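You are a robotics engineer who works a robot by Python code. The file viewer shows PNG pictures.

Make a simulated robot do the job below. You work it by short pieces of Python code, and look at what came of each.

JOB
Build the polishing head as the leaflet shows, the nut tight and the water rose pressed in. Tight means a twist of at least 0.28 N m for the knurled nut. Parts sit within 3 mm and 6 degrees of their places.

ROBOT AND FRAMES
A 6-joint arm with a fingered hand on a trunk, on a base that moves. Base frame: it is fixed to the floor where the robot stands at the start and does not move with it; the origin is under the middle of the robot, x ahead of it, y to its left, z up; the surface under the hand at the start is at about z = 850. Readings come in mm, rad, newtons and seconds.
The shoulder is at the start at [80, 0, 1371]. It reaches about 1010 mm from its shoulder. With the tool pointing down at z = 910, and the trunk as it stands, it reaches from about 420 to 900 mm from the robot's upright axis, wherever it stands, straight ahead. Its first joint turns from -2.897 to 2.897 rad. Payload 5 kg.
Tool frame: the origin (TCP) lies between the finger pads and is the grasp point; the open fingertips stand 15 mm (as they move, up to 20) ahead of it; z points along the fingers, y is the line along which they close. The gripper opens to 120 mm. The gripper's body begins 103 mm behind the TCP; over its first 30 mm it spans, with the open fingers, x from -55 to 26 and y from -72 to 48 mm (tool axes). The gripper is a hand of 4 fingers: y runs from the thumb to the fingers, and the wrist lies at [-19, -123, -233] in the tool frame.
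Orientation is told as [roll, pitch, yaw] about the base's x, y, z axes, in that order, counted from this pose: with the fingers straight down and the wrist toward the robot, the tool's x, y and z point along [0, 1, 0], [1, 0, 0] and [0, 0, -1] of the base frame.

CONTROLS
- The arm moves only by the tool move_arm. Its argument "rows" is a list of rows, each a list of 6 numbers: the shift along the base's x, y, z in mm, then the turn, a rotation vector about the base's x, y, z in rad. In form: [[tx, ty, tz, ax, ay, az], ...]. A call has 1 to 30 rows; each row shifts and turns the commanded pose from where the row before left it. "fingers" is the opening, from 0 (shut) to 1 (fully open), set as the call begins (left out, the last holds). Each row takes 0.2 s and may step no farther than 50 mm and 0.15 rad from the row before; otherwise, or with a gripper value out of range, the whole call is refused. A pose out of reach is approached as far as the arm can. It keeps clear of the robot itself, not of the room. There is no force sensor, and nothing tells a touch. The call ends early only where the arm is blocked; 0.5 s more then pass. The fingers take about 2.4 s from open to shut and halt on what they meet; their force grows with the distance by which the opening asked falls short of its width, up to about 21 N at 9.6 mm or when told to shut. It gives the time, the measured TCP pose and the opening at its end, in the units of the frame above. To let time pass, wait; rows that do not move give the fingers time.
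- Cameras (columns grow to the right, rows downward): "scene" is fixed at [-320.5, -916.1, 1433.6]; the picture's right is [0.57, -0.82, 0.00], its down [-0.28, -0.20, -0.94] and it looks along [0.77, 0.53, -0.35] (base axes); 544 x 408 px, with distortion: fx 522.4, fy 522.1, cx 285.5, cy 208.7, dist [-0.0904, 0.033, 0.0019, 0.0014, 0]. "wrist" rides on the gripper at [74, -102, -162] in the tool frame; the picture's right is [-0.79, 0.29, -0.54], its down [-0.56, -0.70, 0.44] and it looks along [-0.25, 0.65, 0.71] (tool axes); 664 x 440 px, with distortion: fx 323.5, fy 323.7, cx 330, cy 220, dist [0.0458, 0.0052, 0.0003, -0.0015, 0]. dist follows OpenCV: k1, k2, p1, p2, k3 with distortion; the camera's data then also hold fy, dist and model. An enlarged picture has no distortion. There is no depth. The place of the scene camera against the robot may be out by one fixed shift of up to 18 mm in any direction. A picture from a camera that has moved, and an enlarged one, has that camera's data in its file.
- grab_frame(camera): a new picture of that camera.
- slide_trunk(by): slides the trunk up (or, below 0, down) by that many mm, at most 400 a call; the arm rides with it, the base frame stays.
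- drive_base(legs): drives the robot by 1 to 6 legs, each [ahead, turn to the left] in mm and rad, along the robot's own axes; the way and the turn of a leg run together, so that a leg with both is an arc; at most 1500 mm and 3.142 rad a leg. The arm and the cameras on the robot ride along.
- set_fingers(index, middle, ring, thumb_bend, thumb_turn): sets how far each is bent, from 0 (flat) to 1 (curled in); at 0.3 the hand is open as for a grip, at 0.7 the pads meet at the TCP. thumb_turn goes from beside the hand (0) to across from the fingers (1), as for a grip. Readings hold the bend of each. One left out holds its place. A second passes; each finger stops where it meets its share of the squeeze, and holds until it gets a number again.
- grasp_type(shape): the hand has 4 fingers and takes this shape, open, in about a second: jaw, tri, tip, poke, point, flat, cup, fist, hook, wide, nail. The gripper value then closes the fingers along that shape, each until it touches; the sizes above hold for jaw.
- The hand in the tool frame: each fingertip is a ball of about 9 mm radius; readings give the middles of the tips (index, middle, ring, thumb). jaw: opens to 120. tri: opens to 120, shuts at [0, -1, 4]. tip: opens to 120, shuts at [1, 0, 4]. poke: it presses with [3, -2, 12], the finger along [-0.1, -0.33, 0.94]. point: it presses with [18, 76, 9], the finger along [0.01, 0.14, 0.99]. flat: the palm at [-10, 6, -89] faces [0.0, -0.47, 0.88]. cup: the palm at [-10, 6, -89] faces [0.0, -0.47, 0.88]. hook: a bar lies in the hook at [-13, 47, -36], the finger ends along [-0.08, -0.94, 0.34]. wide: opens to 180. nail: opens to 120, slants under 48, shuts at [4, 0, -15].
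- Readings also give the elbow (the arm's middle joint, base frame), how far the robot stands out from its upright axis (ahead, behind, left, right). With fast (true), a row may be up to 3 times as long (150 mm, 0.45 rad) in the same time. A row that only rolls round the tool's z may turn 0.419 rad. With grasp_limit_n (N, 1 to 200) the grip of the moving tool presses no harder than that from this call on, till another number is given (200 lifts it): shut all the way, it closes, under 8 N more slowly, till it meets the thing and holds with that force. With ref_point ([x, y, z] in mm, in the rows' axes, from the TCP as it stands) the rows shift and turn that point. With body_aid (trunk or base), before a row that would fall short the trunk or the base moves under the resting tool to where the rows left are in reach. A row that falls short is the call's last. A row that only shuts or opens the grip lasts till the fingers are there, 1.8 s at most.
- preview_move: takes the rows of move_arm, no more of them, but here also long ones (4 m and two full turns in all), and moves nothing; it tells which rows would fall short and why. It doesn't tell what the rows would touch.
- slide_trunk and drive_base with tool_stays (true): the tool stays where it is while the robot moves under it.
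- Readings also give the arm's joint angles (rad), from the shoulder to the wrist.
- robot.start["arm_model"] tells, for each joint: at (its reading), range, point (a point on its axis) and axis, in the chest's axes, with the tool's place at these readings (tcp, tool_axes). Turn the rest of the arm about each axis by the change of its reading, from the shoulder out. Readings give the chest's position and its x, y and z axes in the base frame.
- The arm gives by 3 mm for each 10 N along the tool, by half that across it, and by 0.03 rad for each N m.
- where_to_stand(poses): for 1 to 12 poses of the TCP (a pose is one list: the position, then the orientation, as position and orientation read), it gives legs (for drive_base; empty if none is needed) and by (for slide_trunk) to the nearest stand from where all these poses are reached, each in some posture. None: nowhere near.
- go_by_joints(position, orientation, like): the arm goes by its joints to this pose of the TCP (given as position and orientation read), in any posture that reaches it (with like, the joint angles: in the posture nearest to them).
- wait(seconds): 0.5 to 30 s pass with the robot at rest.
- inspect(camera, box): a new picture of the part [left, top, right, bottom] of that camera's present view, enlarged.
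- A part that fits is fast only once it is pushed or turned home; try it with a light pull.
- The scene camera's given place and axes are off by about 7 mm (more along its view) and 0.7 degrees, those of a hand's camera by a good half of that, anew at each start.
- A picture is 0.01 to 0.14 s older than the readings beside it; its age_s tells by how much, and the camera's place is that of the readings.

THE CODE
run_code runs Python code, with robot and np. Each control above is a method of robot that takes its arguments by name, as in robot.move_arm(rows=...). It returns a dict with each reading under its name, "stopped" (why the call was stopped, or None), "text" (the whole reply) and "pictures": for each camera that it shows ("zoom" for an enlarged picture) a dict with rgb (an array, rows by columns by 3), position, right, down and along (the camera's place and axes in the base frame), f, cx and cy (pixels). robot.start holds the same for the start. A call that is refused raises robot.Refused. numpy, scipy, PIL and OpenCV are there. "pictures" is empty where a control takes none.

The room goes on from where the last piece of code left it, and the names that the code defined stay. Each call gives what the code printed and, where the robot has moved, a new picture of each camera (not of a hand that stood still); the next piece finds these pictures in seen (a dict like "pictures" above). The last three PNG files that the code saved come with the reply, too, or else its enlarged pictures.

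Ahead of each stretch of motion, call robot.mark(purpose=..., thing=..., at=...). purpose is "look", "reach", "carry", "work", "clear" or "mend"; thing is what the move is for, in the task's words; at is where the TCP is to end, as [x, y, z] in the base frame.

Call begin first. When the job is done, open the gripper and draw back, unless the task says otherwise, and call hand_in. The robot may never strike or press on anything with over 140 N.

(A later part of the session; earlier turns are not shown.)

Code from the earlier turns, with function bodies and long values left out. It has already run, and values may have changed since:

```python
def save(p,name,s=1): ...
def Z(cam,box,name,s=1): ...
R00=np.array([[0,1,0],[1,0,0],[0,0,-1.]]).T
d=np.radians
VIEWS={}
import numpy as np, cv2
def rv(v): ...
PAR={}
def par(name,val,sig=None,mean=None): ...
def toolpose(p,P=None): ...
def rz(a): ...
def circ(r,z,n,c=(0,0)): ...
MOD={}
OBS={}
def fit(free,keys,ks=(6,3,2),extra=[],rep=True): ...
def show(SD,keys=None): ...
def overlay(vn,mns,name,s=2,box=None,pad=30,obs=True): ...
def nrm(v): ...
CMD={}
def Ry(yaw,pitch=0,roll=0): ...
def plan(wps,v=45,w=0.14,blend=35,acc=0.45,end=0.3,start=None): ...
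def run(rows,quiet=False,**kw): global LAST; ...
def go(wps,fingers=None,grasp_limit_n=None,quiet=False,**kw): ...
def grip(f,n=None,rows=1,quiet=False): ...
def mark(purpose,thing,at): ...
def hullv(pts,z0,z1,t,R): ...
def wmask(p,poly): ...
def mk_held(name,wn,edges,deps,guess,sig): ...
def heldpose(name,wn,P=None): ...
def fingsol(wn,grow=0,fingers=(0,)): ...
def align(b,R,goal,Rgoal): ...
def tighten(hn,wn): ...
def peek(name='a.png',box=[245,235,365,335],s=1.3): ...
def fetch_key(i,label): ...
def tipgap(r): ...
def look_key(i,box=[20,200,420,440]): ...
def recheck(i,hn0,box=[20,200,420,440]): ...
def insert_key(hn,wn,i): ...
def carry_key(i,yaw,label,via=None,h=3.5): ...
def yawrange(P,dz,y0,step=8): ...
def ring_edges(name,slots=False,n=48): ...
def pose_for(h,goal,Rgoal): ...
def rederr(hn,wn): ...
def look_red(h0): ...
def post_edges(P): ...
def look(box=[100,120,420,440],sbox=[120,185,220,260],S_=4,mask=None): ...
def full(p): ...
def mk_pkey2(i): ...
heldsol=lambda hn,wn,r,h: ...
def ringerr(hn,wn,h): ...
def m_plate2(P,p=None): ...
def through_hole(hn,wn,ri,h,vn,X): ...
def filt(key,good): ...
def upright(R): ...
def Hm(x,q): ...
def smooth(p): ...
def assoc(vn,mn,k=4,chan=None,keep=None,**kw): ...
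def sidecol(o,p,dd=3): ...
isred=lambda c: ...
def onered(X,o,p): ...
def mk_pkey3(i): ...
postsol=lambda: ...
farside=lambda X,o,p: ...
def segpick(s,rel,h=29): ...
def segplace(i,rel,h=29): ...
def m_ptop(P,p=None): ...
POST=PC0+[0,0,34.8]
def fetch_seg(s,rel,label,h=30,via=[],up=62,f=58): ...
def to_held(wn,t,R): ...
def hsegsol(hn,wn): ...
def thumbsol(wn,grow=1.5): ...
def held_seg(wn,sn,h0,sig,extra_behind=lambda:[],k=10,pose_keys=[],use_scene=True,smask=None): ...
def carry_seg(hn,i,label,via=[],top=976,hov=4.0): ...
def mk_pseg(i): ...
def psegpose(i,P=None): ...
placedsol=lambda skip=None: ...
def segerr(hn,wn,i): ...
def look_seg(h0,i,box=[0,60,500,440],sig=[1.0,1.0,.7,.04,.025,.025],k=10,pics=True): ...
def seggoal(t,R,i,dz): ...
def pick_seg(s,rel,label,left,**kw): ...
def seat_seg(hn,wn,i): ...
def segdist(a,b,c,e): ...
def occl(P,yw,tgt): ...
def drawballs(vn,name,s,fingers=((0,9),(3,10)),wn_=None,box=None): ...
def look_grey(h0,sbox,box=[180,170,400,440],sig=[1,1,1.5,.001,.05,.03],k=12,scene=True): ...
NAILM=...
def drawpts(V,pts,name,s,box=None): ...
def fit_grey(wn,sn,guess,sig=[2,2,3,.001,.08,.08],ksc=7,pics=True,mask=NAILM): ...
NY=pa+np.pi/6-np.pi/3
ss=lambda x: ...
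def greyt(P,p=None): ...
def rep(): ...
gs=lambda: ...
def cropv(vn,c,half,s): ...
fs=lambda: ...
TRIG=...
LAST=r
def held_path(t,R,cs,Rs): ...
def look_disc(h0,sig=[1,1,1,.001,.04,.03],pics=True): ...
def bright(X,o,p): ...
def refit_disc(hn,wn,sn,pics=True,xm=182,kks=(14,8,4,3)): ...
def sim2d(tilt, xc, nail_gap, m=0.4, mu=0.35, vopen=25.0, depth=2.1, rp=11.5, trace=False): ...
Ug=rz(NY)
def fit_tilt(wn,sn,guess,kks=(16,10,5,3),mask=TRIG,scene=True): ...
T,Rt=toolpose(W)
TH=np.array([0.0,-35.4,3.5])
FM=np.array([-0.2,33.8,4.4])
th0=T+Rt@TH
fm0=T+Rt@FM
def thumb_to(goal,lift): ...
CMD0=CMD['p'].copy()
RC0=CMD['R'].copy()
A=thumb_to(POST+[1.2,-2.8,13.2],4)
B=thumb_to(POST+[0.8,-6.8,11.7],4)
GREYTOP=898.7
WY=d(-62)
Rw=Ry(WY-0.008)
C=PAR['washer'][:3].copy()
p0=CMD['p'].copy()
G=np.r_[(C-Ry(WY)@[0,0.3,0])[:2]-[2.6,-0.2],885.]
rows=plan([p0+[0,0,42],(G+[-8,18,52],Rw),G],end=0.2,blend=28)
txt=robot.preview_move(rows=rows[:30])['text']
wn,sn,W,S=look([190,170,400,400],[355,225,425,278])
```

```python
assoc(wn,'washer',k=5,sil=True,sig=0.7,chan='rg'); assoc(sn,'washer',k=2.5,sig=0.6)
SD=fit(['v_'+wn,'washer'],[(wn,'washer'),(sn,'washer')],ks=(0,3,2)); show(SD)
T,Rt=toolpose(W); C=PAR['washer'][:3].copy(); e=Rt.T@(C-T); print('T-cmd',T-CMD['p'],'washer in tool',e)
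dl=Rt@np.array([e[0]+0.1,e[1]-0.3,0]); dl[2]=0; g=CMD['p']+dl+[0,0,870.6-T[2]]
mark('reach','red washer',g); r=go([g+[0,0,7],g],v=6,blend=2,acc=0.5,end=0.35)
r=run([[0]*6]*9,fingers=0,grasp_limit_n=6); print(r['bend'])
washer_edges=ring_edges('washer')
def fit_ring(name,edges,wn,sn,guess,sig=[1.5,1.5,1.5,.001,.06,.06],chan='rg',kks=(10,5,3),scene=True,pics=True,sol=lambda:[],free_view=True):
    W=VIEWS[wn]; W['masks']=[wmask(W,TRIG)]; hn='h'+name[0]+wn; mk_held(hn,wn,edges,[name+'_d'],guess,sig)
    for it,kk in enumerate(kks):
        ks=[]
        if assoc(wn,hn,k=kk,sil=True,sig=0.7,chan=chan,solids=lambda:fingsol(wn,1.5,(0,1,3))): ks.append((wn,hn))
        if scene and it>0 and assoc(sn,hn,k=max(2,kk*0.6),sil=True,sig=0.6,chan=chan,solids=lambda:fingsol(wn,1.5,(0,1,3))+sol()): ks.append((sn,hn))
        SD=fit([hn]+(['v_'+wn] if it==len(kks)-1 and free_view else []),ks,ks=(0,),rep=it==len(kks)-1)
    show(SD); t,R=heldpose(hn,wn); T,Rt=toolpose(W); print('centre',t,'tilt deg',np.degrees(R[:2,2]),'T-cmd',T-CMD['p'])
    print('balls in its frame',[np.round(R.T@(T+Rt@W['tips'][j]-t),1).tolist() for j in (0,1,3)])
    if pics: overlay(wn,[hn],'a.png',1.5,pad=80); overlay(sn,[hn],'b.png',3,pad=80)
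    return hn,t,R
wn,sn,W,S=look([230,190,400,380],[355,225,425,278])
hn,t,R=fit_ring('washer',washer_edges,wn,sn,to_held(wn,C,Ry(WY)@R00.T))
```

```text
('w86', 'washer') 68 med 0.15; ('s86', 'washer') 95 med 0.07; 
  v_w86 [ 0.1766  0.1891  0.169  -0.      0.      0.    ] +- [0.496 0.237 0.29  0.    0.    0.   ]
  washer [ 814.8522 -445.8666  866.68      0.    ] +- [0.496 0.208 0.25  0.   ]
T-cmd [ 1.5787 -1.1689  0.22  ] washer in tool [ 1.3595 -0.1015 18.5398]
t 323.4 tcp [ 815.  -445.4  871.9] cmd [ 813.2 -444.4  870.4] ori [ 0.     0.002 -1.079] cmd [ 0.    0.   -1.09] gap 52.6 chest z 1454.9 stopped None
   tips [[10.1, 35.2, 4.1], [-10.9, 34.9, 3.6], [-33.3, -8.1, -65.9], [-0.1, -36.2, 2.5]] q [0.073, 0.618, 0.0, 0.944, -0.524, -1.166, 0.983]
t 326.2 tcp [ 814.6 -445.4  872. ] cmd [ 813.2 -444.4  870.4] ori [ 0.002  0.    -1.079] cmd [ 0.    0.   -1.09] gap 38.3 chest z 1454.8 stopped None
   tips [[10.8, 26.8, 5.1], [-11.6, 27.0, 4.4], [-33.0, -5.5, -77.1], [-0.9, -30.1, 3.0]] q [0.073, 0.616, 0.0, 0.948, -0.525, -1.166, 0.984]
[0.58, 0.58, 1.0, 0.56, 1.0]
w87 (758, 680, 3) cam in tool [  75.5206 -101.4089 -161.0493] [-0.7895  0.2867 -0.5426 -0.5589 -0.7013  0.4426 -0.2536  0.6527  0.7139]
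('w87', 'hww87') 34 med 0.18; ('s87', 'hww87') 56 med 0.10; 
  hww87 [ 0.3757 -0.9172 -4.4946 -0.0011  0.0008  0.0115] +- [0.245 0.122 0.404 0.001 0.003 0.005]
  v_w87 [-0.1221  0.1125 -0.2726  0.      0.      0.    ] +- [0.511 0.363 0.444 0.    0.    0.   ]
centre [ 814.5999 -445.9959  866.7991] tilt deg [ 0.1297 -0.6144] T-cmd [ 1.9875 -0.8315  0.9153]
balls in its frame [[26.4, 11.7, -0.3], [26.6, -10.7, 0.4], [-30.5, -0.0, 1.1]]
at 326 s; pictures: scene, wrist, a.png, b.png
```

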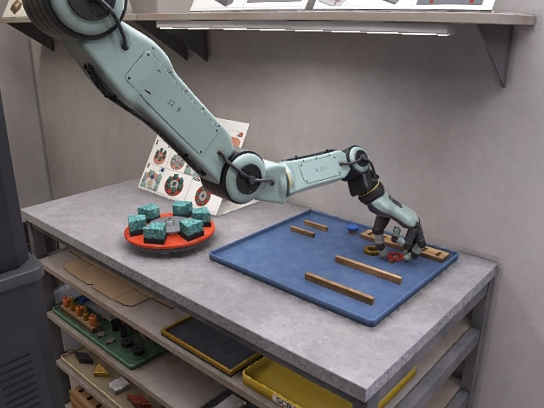

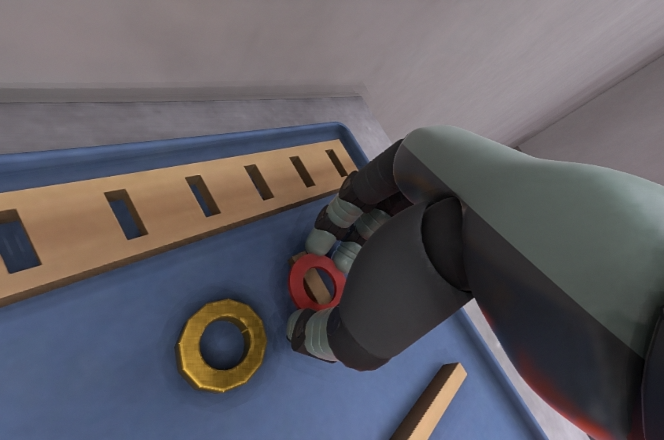

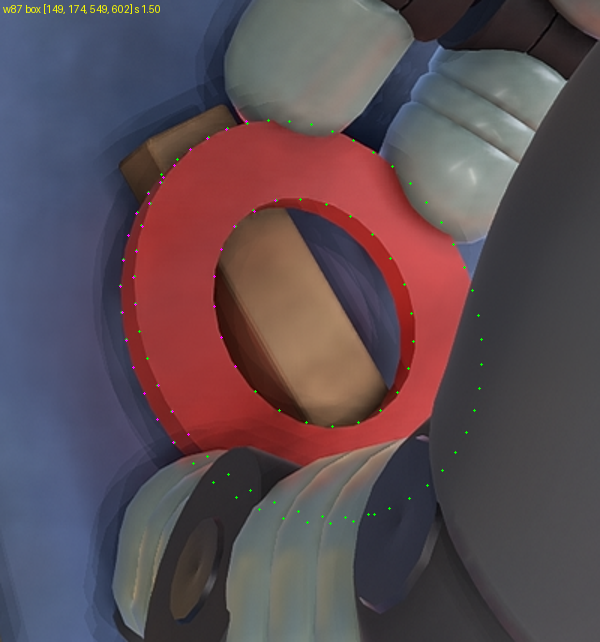

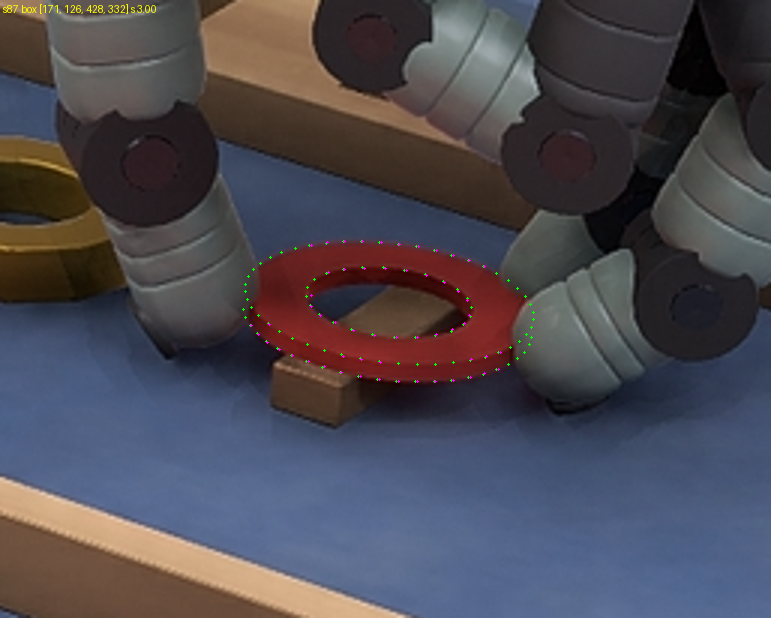

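```python
hA=PAR[hn].copy(); mark('carry','red washer',[576,103.5,914]); r=go([CMD['p']+[0,0,10]],v=6,acc=0.5,end=0.7)
wn,sn,W,S=look([230,190,400,380],[355,225,425,278])
hn,t,R=fit_ring('washer',washer_edges,wn,sn,hA); print('in-hand change',PAR[hn]-hA)
```

```text
t 327.2 tcp [ 814.8 -445.   882.1] cmd [ 813.2 -444.4  880.4] ori [ 0.001  0.003 -1.078] cmd [ 0.    0.   -1.09] gap 38.2 chest z 1454.8 stopped None
   tips [[10.8, 26.8, 5.1], [-11.6, 27.0, 4.4], [-33.0, -5.5, -77.1], [0.5, -29.2, 2.5]] q [0.073, 0.611, 0.0, 0.984, -0.517, -1.194, 0.965]
w88 (758, 680, 3) cam in tool [  74.8089 -102.5048 -160.1185] [-0.7892  0.2854 -0.5437 -0.5588 -0.7008  0.4433 -0.2546  0.6537  0.7126]
('w88', 'hww88') 32 med 0.16; ('s88', 'hww88') 51 med 0.07; 
  hww88 [ 0.5697 -0.9113 -4.7848 -0.0011 -0.0181  0.0112] +- [0.253 0.123 0.41  0.001 0.003 0.004]
  v_w88 [-0.1098  0.0696 -0.2363  0.      0.     -0.    ] +- [0.512 0.368 0.448 0.    0.    0.   ]
centre [ 814.2936 -445.6327  876.2948] tilt deg [ 1.2071 -0.1077] T-cmd [ 1.5944 -0.3012  0.7001]
balls in its frame [[26.2, 11.7, 0.2], [26.4, -10.7, 0.5], [-29.8, 1.3, 2.0]]
in-hand change [ 0.194   0.0059 -0.2902 -0.     -0.0189 -0.0003]
at 327 s; pictures: scene, wrist, a.png, b.png
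```

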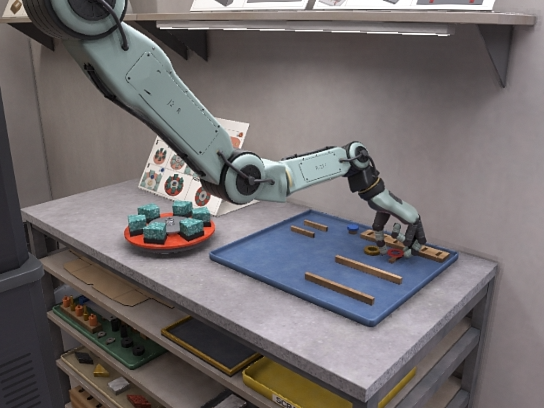

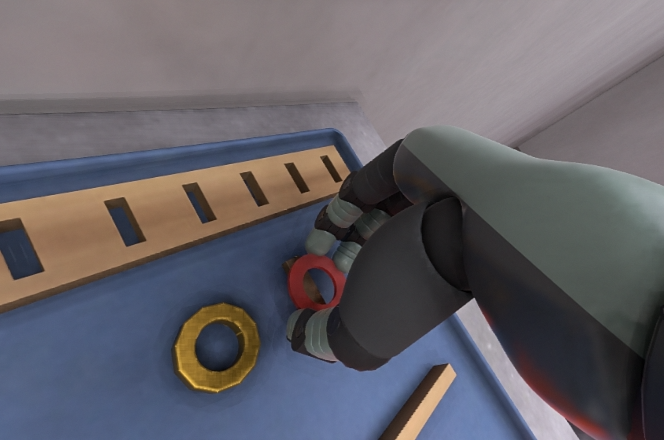

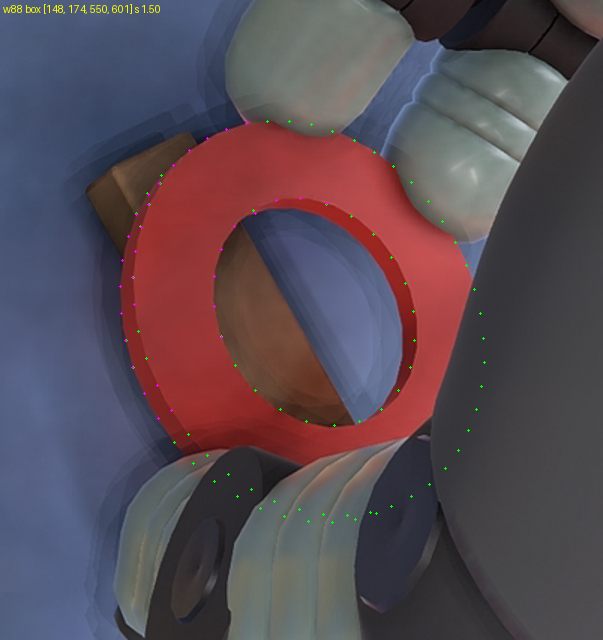

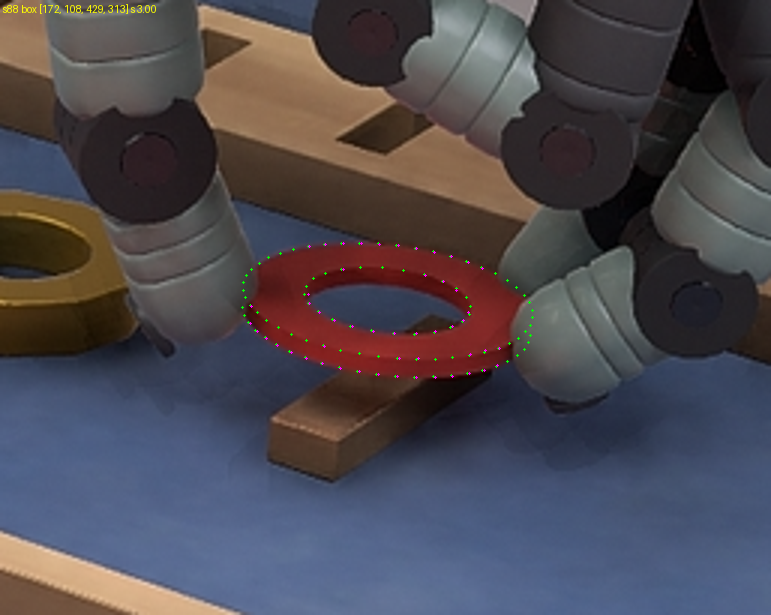

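```python
hA=PAR[hn].copy(); p0=CMD['p'].copy(); M1=np.array([690.,-150,905]); Rm=Ry(d(-30))
rows=plan([p0+[-8,20,18],(M1,Rm)],v=42,acc=0.3,end=0.3,blend=15)
mark('carry','red washer',[576,103.5,914]); r=run(rows)
wn,sn,W,S=look([230,190,400,380],[225,205,295,258])
hn,t,R=fit_ring('washer',washer_edges,wn,sn,hA); print('in-hand change',PAR[hn]-hA)
```

```text
t 329.9 tcp [ 691.9 -147.9  905.5] cmd [ 690. -150.  905.] ori [-0.003  0.004 -0.515] cmd [ 0.     0.    -0.524] gap 38.2 chest z 1454.8 stopped None
   tips [[10.8, 26.8, 5.1], [-11.6, 27.0, 4.4], [-33.0, -5.5, -77.1], [0.5, -29.2, 2.5]] q [-0.401, 0.18, 0.0, 1.73, -0.443, -1.438, 0.731]
w89 (758, 680, 3) cam in tool [  73.8235 -101.4123 -160.9178] [-0.7888  0.2868 -0.5437 -0.5602 -0.6994  0.4438 -0.2529  0.6547  0.7123]
('w89', 'hww89') 34 med 0.23; ('s89', 'hww89') 61 med 0.08; 
  hww89 [ 0.3473 -0.6027 -4.4595 -0.0011 -0.0223  0.0093] +- [0.255 0.124 0.414 0.001 0.003 0.004]
  v_w89 [-0.5003  0.5363 -0.2842  0.      0.     -0.    ] +- [0.449 0.455 0.426 0.    0.    0.   ]
centre [ 691.7958 -148.4475  900.3875] tilt deg [1.2277 0.9873] T-cmd [ 1.8011  2.259  -0.1547]
balls in its frame [[26.4, 11.4, -0.1], [26.7, -11.0, 0.1], [-29.6, 1.0, 1.7]]
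in-hand change [-0.2224  0.3087  0.3253 -0.     -0.0042 -0.0019]
at 330 s; pictures: scene, wrist, a.png, b.png
```

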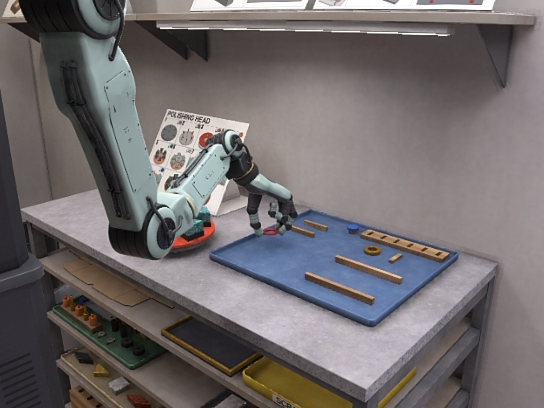

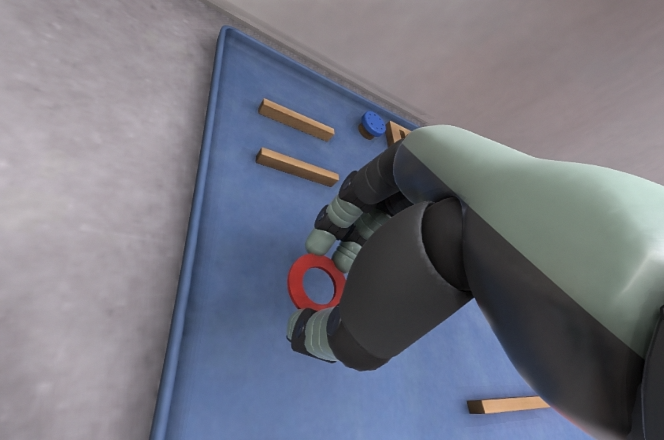

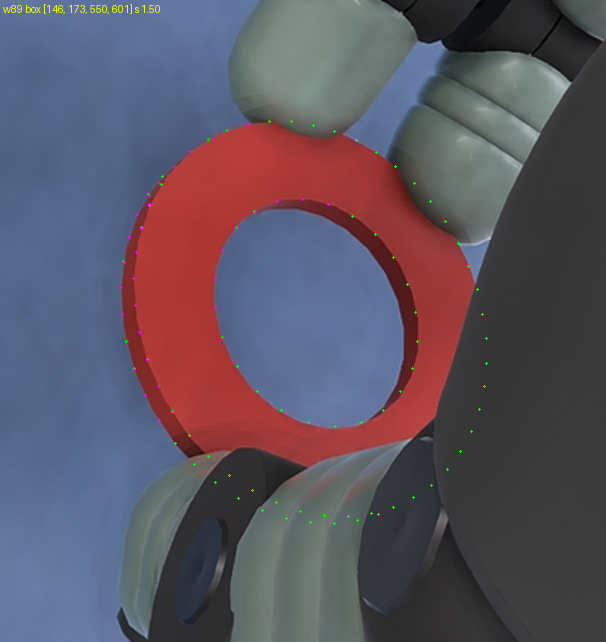

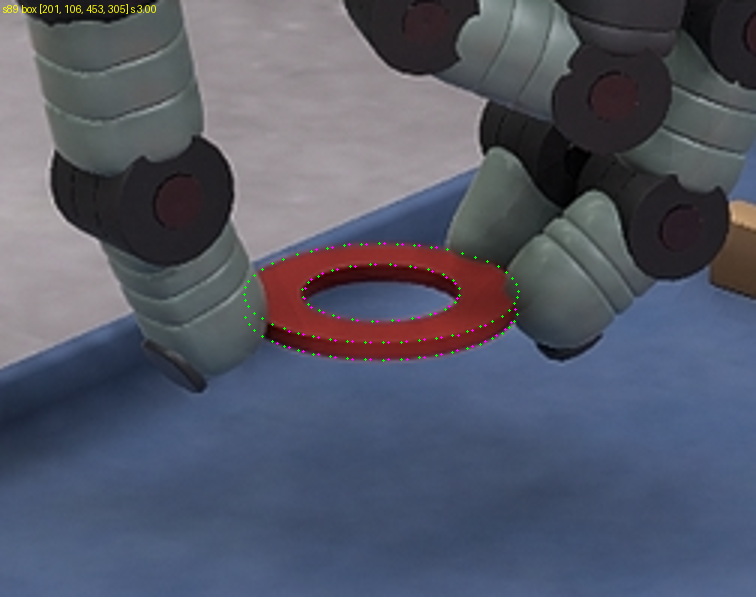

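```python
hW=PAR[hn].copy(); hq=hW.copy(); hq[3]=0
g,Rg=pose_for(hq,np.r_[POST[:2],POST[2]+2.94+2.8],rz(NY-0.008)); g=g-[2.4,-0.3,0]; p0=CMD['p'].copy()
rows=plan([np.array([668.,-95,957]),(np.r_[g[:2],957],Rg),g],acc=0.25,end=0.1,blend=22,v=42,w=0.13)
txt=robot.preview_move(rows=rows[:30])['text']; print(len(rows),txt); assert txt.startswith('every')
mark('carry','red washer',g); r=run(rows)
ARM=[np.array([(0,0),(162,0),(162,95),(184,125),(184,190),(155,230),(140,410),(0,410)],float)]
def look_post(name,edges,h0,h,sig=[1,1,1,.001,.03,.03],chan='rg',pics=True,kks=(8,4,3),box=[60,100,440,440]):
    wn,sn,W,S=look(box); W['masks']=[wmask(W,TRIG)]; S['masks']=ARM; hn='h'+name[0]+wn; mk_held(hn,wn,edges,[name+'_d'],h0,sig)
    big=lambda:[(V-V.mean(0))*1.08+V.mean(0) for V in placedsol()]; fs=lambda:fingsol(wn,1.5,(0,1,3)); hs=lambda:heldsol(hn,wn,23,h+.3)
    for it,kk in enumerate(kks):
        ks=[]
        if assoc(wn,hn,k=kk,sil=True,sig=0.7,chan=chan,solids=fs): ks.append((wn,hn))
        if assoc(wn,'greyt',k=kk+2,tags=['otop'],sig=0.6,solids=lambda:fs()+big()+hs(),keep=bright): ks.append((wn,'greyt'))
        if assoc(wn,'red2',k=kk,tags=['otop'],chan='rg' if it==0 else None,solids=lambda:big()+gs()+fs(),sig=0.9,keep=onered): ks.append((wn,'red2'))
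        if it>0 and assoc(sn,hn,k=max(2,kk*0.6),sil=True,sig=0.6,chan=chan,solids=lambda:fs()+placedsol()): ks.append((sn,hn))
        SD=fit([hn,'v_'+wn],ks,ks=(0,),rep=it==len(kks)-1)
    show(SD); b,R=ringerr(hn,wn,h)
    if pics: overlay(wn,[hn,'ptop'],'a.png',1.8,pad=90); overlay(sn,[hn,'ptop'],'b.png',3,pad=90); overlay(wn,['greyt','red2'],'c.png',0.7)
    return hn,wn,sn,b,R
hn,wn,sn,b,R=look_post('washer',washer_edges,hW,2.94)
```

```text
14 every row is in reach
fingertips at the last pose, as now bent (base frame): [[604.0, 113.0, 920.0], [602.0, 91.0, 920.0], [567.0, 70.0, 1001.0], [547.0, 106.0, 921.0]]
t 332.9 tcp [575.5 103.6 922.6] cmd [573.2 104.3 924.5] ori [ 0.02  -0.003 -0.089] cmd [ 0.022 -0.009 -0.095] gap 38.2 chest z 1454.8 stopped None
   tips [[10.8, 26.8, 5.1], [-11.6, 27.0, 4.4], [-33.0, -5.5, -77.1], [0.5, -29.2, 2.5]] q [-0.932, 0.166, 0.0, 1.801, -0.476, -1.513, 0.808]
w90 (1355, 1508, 3) cam in tool [  72.9819 -101.5072 -162.8783] [-0.7888  0.287  -0.5436 -0.5602 -0.6997  0.4434 -0.2531  0.6542  0.7127]
('w90', 'hww90') 34 med 0.23; ('w90', 'greyt') 22 med 0.12; ('w90', 'red2') 20 med 0.53; ('s90', 'hww90') 50 med 0.09; 
  hww90 [ 0.0861 -0.3081 -4.0254 -0.0011 -0.0193  0.0098] +- [0.082 0.045 0.088 0.001 0.004 0.004]
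  v_w90 [ 0.0473 -0.2088 -0.2334 -0.      0.     -0.    ] +- [0.031 0.026 0.074 0.    0.    0.   ]
bottom centre - post top [ 0.0258 -0.9669  1.6698] tilt deg [ 0.2392 -0.0398] actual-cmd [ 2.6896 -1.5688 -1.5684]
at 333 s; pictures: scene, wrist, a.png, b.png, c.png
```

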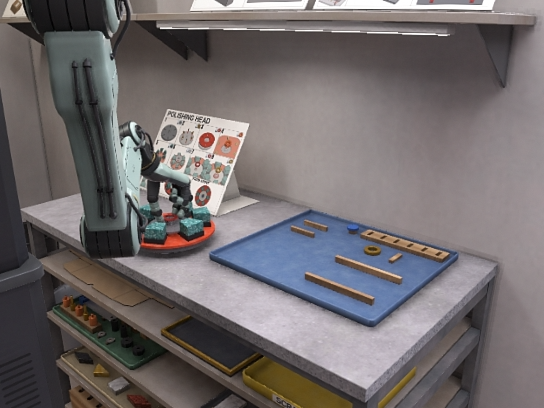

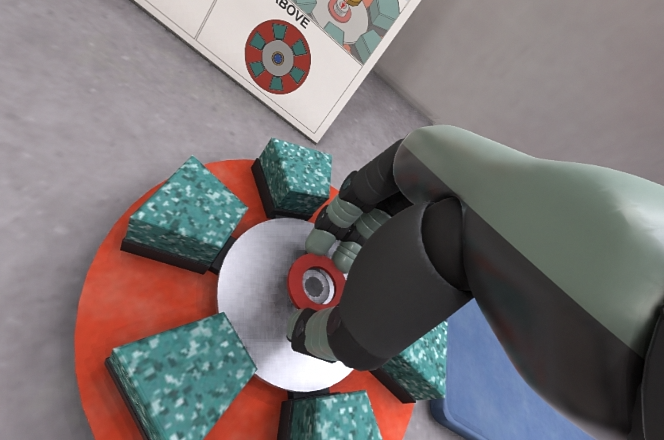

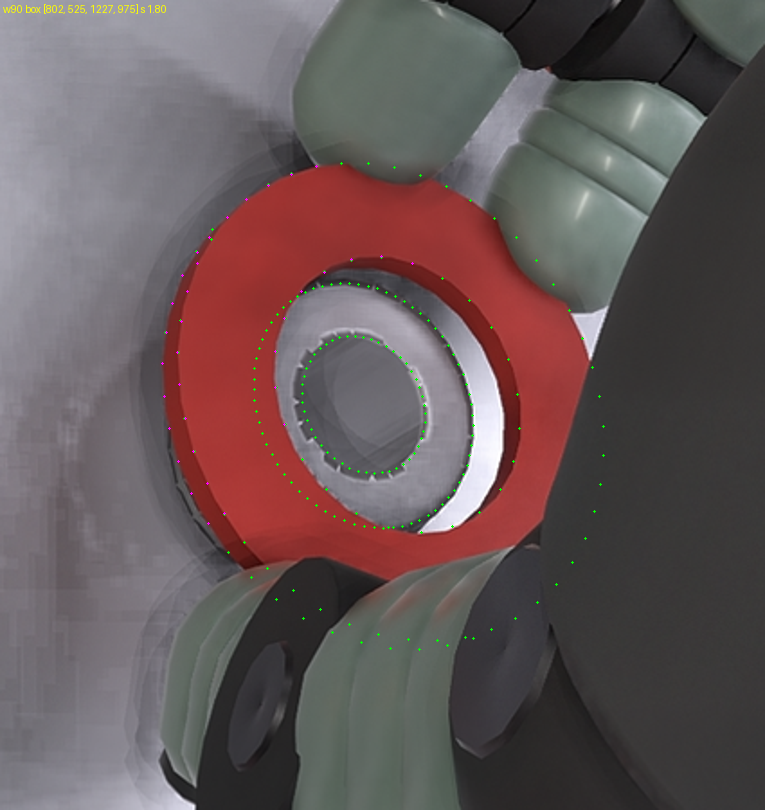

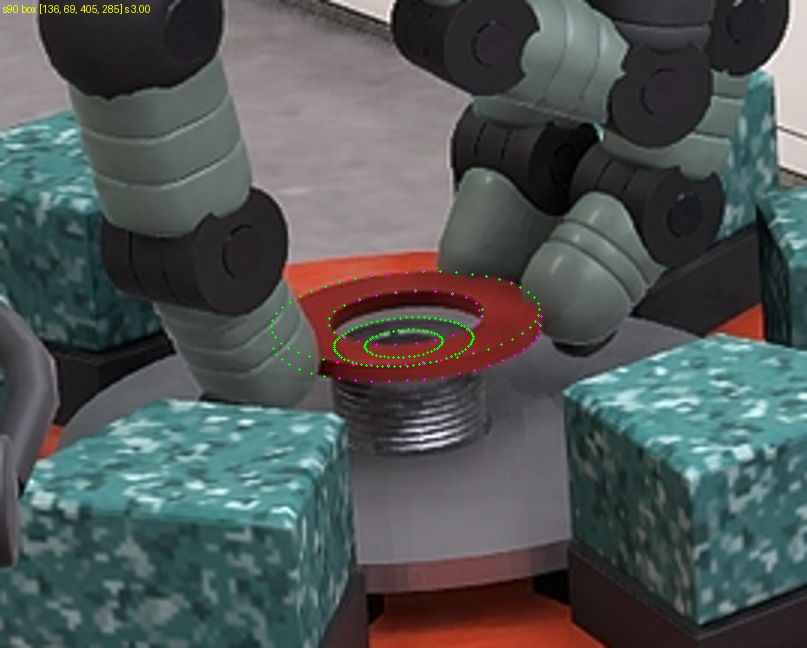

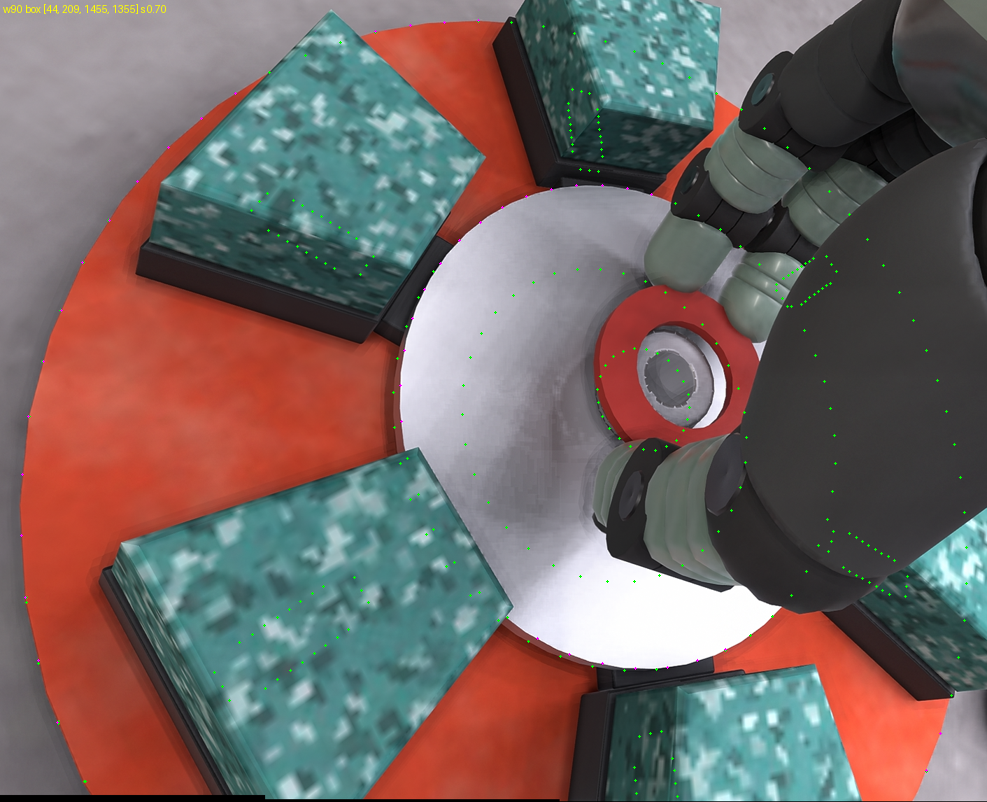

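```python
import inspect as _i
print(PAR['washer_d'], POST, GREYTOP)
p,Rc=align(b,R,POST+np.array([0,0,1.5]),upright(R)); print(p-CMD['p'])
W=VIEWS[wn]; T,Rt=toolpose(W); print(T, [ (T+Rt@W['tips'][j]).round(1) for j in (0,1,2,3)])
print(PAR[hn])
import dis
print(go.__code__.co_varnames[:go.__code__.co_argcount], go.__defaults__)
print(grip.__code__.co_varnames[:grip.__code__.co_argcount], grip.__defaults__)
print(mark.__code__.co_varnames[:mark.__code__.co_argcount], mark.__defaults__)
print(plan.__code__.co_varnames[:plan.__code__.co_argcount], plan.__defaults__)
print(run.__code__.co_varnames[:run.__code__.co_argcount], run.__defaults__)
print(LAST['text'])
```

```text
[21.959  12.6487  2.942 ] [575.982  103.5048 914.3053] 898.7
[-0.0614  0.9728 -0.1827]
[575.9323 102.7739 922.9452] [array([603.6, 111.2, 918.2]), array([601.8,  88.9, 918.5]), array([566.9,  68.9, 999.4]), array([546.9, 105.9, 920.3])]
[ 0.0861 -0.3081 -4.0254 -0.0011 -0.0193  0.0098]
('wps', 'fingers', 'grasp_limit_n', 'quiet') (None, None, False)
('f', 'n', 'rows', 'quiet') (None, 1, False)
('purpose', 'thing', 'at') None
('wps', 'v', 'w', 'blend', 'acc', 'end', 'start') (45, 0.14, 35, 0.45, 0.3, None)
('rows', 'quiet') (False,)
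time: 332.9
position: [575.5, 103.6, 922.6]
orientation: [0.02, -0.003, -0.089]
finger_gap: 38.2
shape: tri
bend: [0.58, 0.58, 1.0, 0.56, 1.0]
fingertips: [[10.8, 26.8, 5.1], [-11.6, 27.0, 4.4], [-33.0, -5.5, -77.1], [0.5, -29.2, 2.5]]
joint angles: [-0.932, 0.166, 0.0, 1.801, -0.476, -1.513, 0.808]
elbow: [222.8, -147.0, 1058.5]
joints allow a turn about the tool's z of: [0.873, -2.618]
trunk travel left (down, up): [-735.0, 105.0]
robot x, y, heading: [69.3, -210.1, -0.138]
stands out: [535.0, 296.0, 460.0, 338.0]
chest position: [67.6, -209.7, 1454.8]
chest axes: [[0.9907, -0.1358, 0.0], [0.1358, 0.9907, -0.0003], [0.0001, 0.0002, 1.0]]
at 333 s; pictures: none, as the robot has not moved
```

```python
p1,R1=align(b,R,POST+np.array([0,0,1.2]),upright(R))
p2=p1+np.array([0,0,-7.5])
robot.mark(purpose='carry',thing='red washer',at=[576,103.5,915])
r=go([(p1,R1),(p2,R1)],v=8,blend=0.5) 
print(r['position'],r['fingertips'],r['stopped'],CMD['p'])
hn,wn,sn,b,R=look_post('washer',washer_edges,PAR[hn].copy(),2.94)
```

```text
t 333.8 tcp [575.4 103.3 916.5] cmd [573.2 105.3 916.5] ori [ 0.019 -0.016 -0.089] cmd [ 0.022 -0.014 -0.095] gap 38.2 chest z 1454.8 stopped None
   tips [[10.8, 26.8, 5.1], [-11.6, 27.0, 4.4], [-33.0, -5.5, -77.1], [0.5, -29.2, 2.5]] q [-0.941, 0.157, 0.0, 1.785, -0.49, -1.487, 0.826]
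[575.4, 103.3, 916.5] [[10.8, 26.8, 5.1], [-11.6, 27.0, 4.4], [-33.0, -5.5, -77.1], [0.5, -29.2, 2.5]] None [573.1812 105.3155 916.531 ]
w91 (1355, 1508, 3) cam in tool [  74.9435 -102.3082 -161.563 ] [-0.789   0.2893 -0.542  -0.5607 -0.6996  0.4429 -0.2511  0.6534  0.7142]
('w91', 'hww91') 33 med 0.26; ('w91', 'greyt') 21 med 0.14; ('w91', 'red2') 18 med 0.34; ('s91', 'hww91') 43 med 0.08; 
  hww91 [-0.0223 -0.2261 -3.8799 -0.0011 -0.0083  0.0051] +- [0.096 0.053 0.095 0.001 0.005 0.005]
  v_w91 [ 0.3053  0.1538 -0.4001 -0.     -0.     -0.    ] +- [0.031 0.025 0.074 0.    0.    0.   ]
bottom centre - post top [-0.1966  0.4418 -5.2298] tilt deg [-0.7317 -0.607 ] actual-cmd [ 2.5365 -1.2482 -0.6324]
at 334 s; pictures: scene, wrist, a.png, b.png, c.png
```

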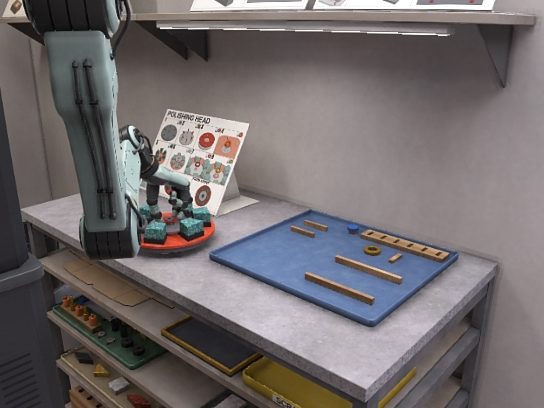

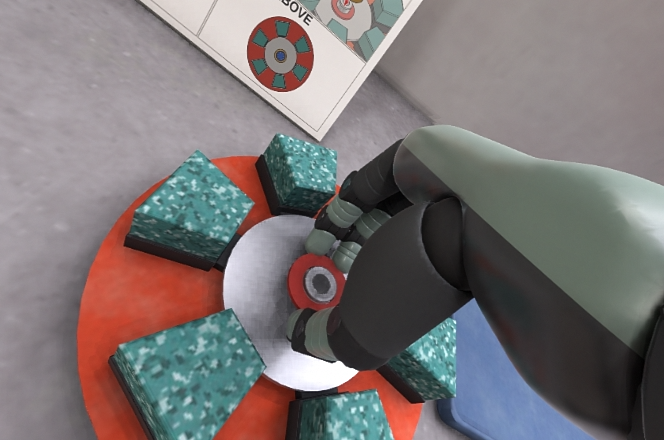

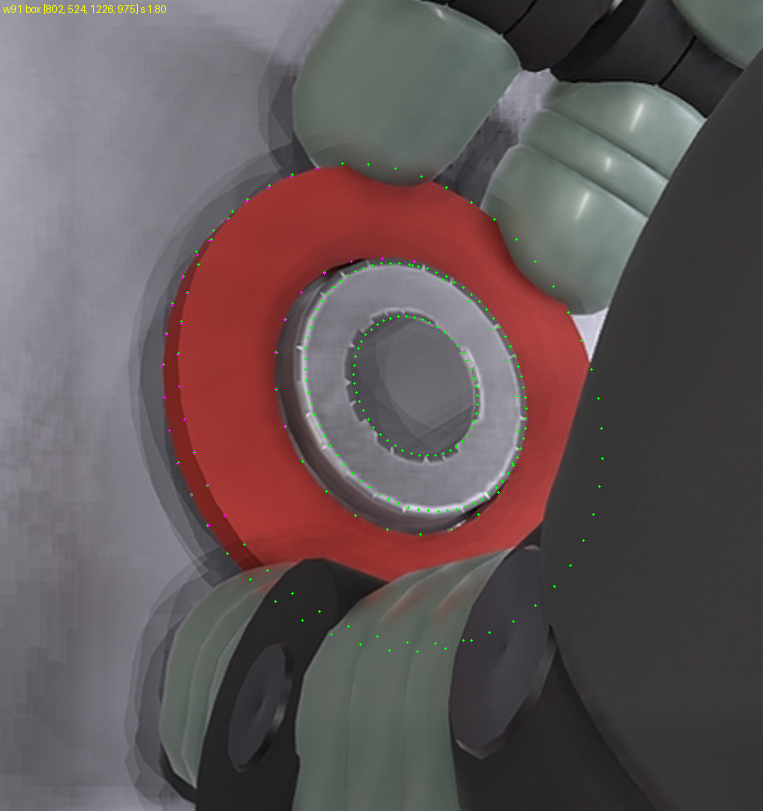

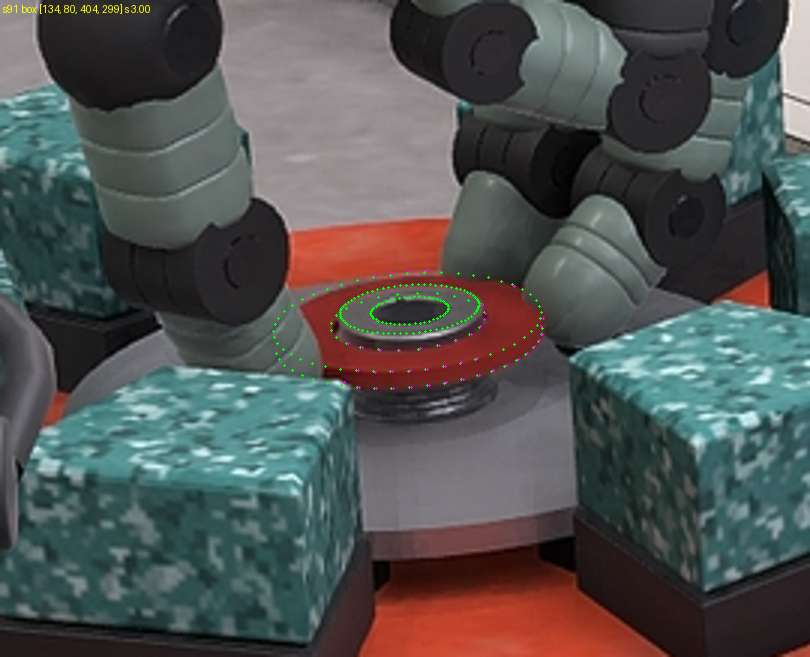

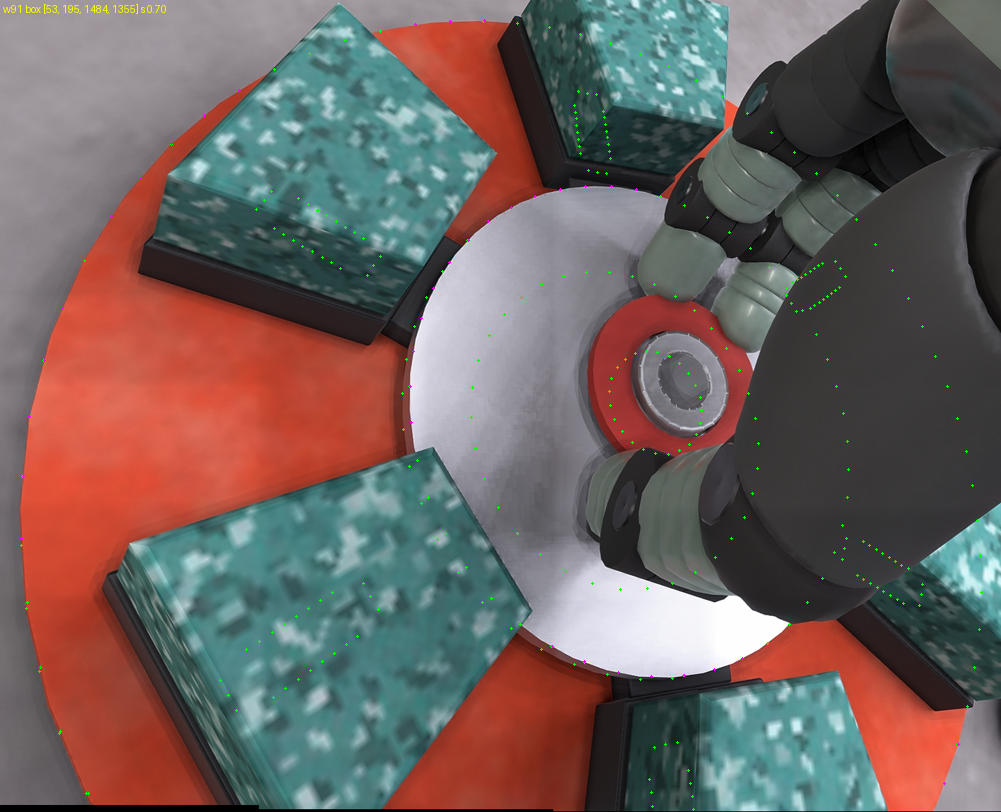

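```python
robot.mark(purpose='clear',thing='red washer',at=[576,103.5,915])
r=grip(50/120)
wn,sn,W,S=look([60,100,440,440])
save(W,'a.png',0.7) if 'rgb' in W else None
Z('scene',[140,195,205,245],'b.png',1)
```

```text
t 335.3 tcp [575.4 103.4 916.5] cmd [573.2 105.3 916.5] ori [ 0.019 -0.016 -0.089] cmd [ 0.022 -0.014 -0.095] gap 49.7 chest z 1454.8 stopped None
   tips [[11.1, 34.1, 5.2], [-11.7, 33.8, 5.2], [-33.0, -8.5, -66.0], [-0.2, -34.8, 3.9]] q [-0.941, 0.157, 0.0, 1.785, -0.49, -1.487, 0.826]
w92 (1355, 1508, 3) cam in tool [  74.8439 -102.2993 -161.5648] [-0.7889  0.2895 -0.542  -0.5609 -0.6994  0.4429 -0.2509  0.6534  0.7142]
at 335 s; pictures: scene, wrist, a.png, b.png
```

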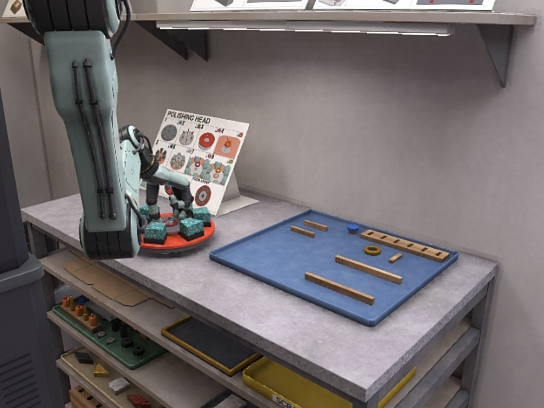

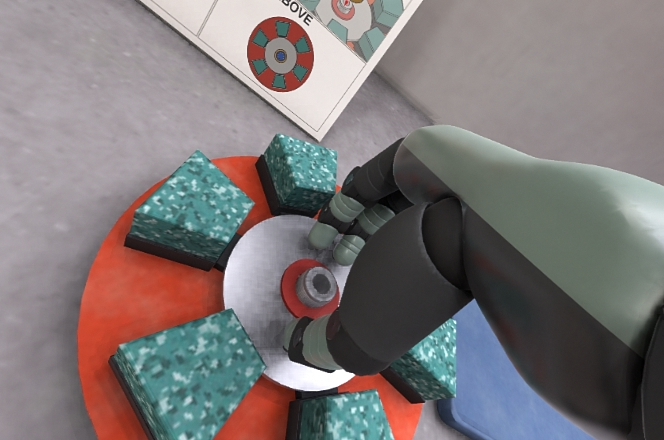

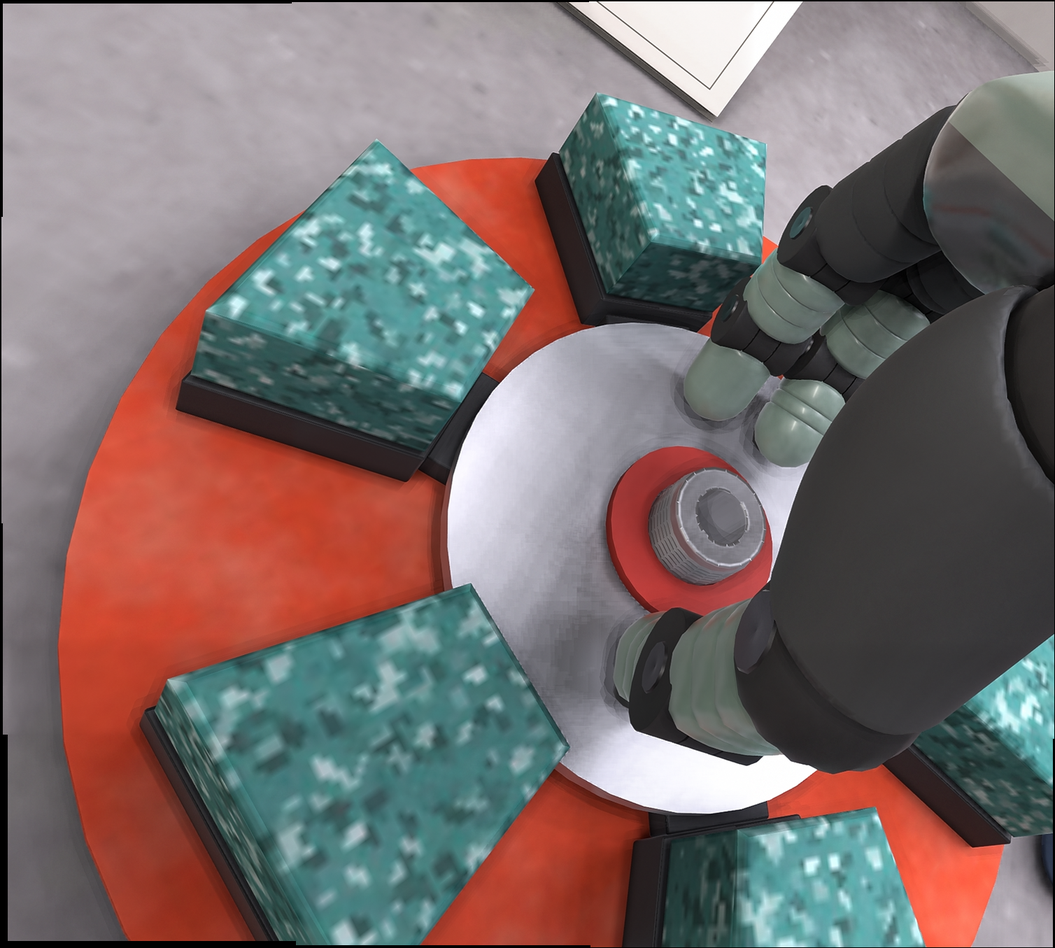

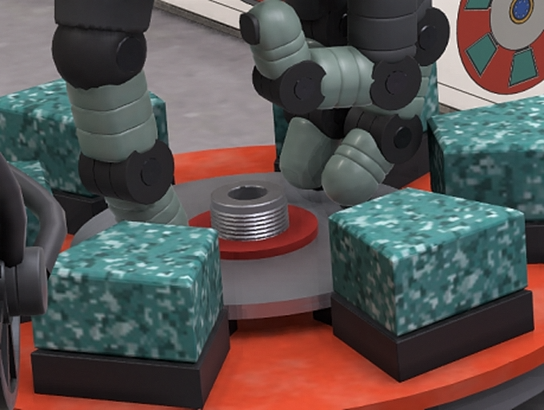

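```python
par('washt',[POST[0],POST[1],901.7,0,0],[1,1,1.5,.03,.03])
def _wt(P,p=None):
    x=P['washt']; return washer_edges(P).out(x[:3],rv([x[3],x[4],0]))
MOD['washt']=(_wt,['washt','washer_d'])
W=VIEWS[wn]; S=VIEWS[sn]; W['masks']=[wmask(W,TRIG)]; S['masks']=ARM
postsol=lambda:[hullv(circ(12,0,24)[0][:,:2],-12.5,0,POST,np.eye(3))]
big=lambda:[(V-V.mean(0))*1.08+V.mean(0) for V in placedsol()]; fs=lambda:fingsol(wn,1.5,(0,1,3))
for kk in (8,4,3):
    ks=[]
    if assoc(wn,'washt',k=kk,sil=True,sig=0.7,chan='rg',solids=lambda:fs()+postsol()): ks.append((wn,'washt'))
    if assoc(wn,'greyt',k=kk+2,tags=['otop'],sig=0.6,solids=lambda:fs()+big(),keep=bright): ks.append((wn,'greyt'))
    if assoc(wn,'red2',k=kk,tags=['otop'],solids=lambda:big()+gs()+fs(),sig=0.9,keep=onered): ks.append((wn,'red2'))
    if assoc(sn,'washt',k=max(2,kk*.6),sil=True,sig=0.6,chan='rg',solids=lambda:fs()+placedsol()+postsol()): ks.append((sn,'washt'))
    SD=fit(['washt','v_'+wn],ks,ks=(0,),rep=kk==3)
show(SD); overlay(wn,['washt','ptop'],'a.png',1.8,pad=60); overlay(sn,['washt','ptop'],'b.png',4,pad=60)
NUTY=PAR['nut'][3]+d(15-60); print(np.degrees(NUTY))
print(Ry(0.1).round(3)); print(NAILM)
```

```text
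('w92', 'washt') 45 med 0.23; ('w92', 'greyt') 19 med 0.15; ('w92', 'red2') 18 med 0.35; ('s92', 'washt') 54 med 0.16; 
  washt [576.1364 103.9197 901.7803   0.002    0.0014] +- [0.062 0.047 0.065 0.004 0.002]
  v_w92 [ 0.2881  0.207  -0.4231 -0.     -0.0001 -0.    ] +- [0.036 0.025 0.078 0.    0.    0.   ]
-49.8699402387093
[[-0.1    0.995  0.   ]
 [ 0.995  0.1    0.   ]
 [ 0.     0.    -1.   ]]
[(333, 235), (345, 205), (395, 135), (430, 120), (664, 150), (664, 440), (272, 440), (272, 360), (292, 335), (298, 305), (325, 300), (345, 318), (352, 262), (335, 250)]
at 335 s; pictures: a.png, b.png
```

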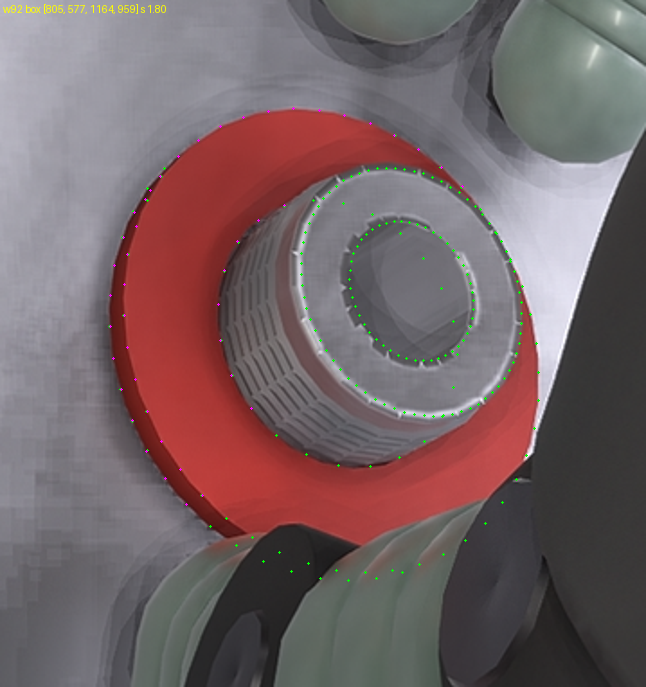

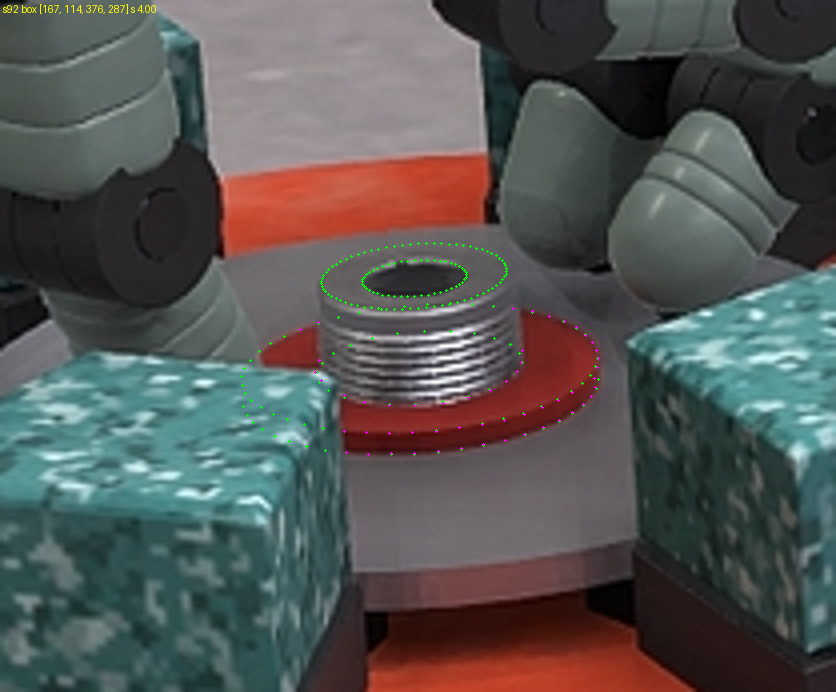

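```python
robot.mark(purpose='clear',thing='red washer',at=[576,103,957])
go([(CMD['p']+[0,0,40],Ry(NY))])
robot.mark(purpose='reach',thing='knurled nut',at=[820,-379,872])
r=robot.grasp_type(shape='nail'); LAST=r
NUT=PAR['nut'][:3].copy(); RN=Ry(NUTY)
pn=np.array([NUT[0],NUT[1],872])-RN@[3,0,0]-np.array([2.0,-0.5,0])
print(pn)
rows=plan([(np.array([640,-20,950.]),Ry(d(-16))),(pn+[-10,20,35],RN),(pn,RN)])
print(len(rows)); print(robot.preview_move(rows=rows)['text'])
```

```text
t 336.3 tcp [575.9 104.2 956.1] cmd [573.2 105.3 956.5] ori [-0.005  0.003 -0.08 ] cmd [ 0.     0.    -0.087] gap 49.8 chest z 1454.8 stopped None
   tips [[11.1, 34.1, 5.2], [-11.7, 33.8, 5.2], [-33.0, -8.5, -66.0], [-0.2, -34.8, 3.9]] q [-0.939, 0.204, 0.0, 1.854, -0.485, -1.609, 0.75]
[ 816.1928 -380.5187  872.    ]
15
every row is in reach
fingertips at the last pose, as now bent (base frame): [[862.0, -429.0, 868.0], [806.0, -385.0, 922.0], [788.0, -396.0, 938.0], [774.0, -328.0, 869.0]]
at 337 s; pictures: scene, wrist
```

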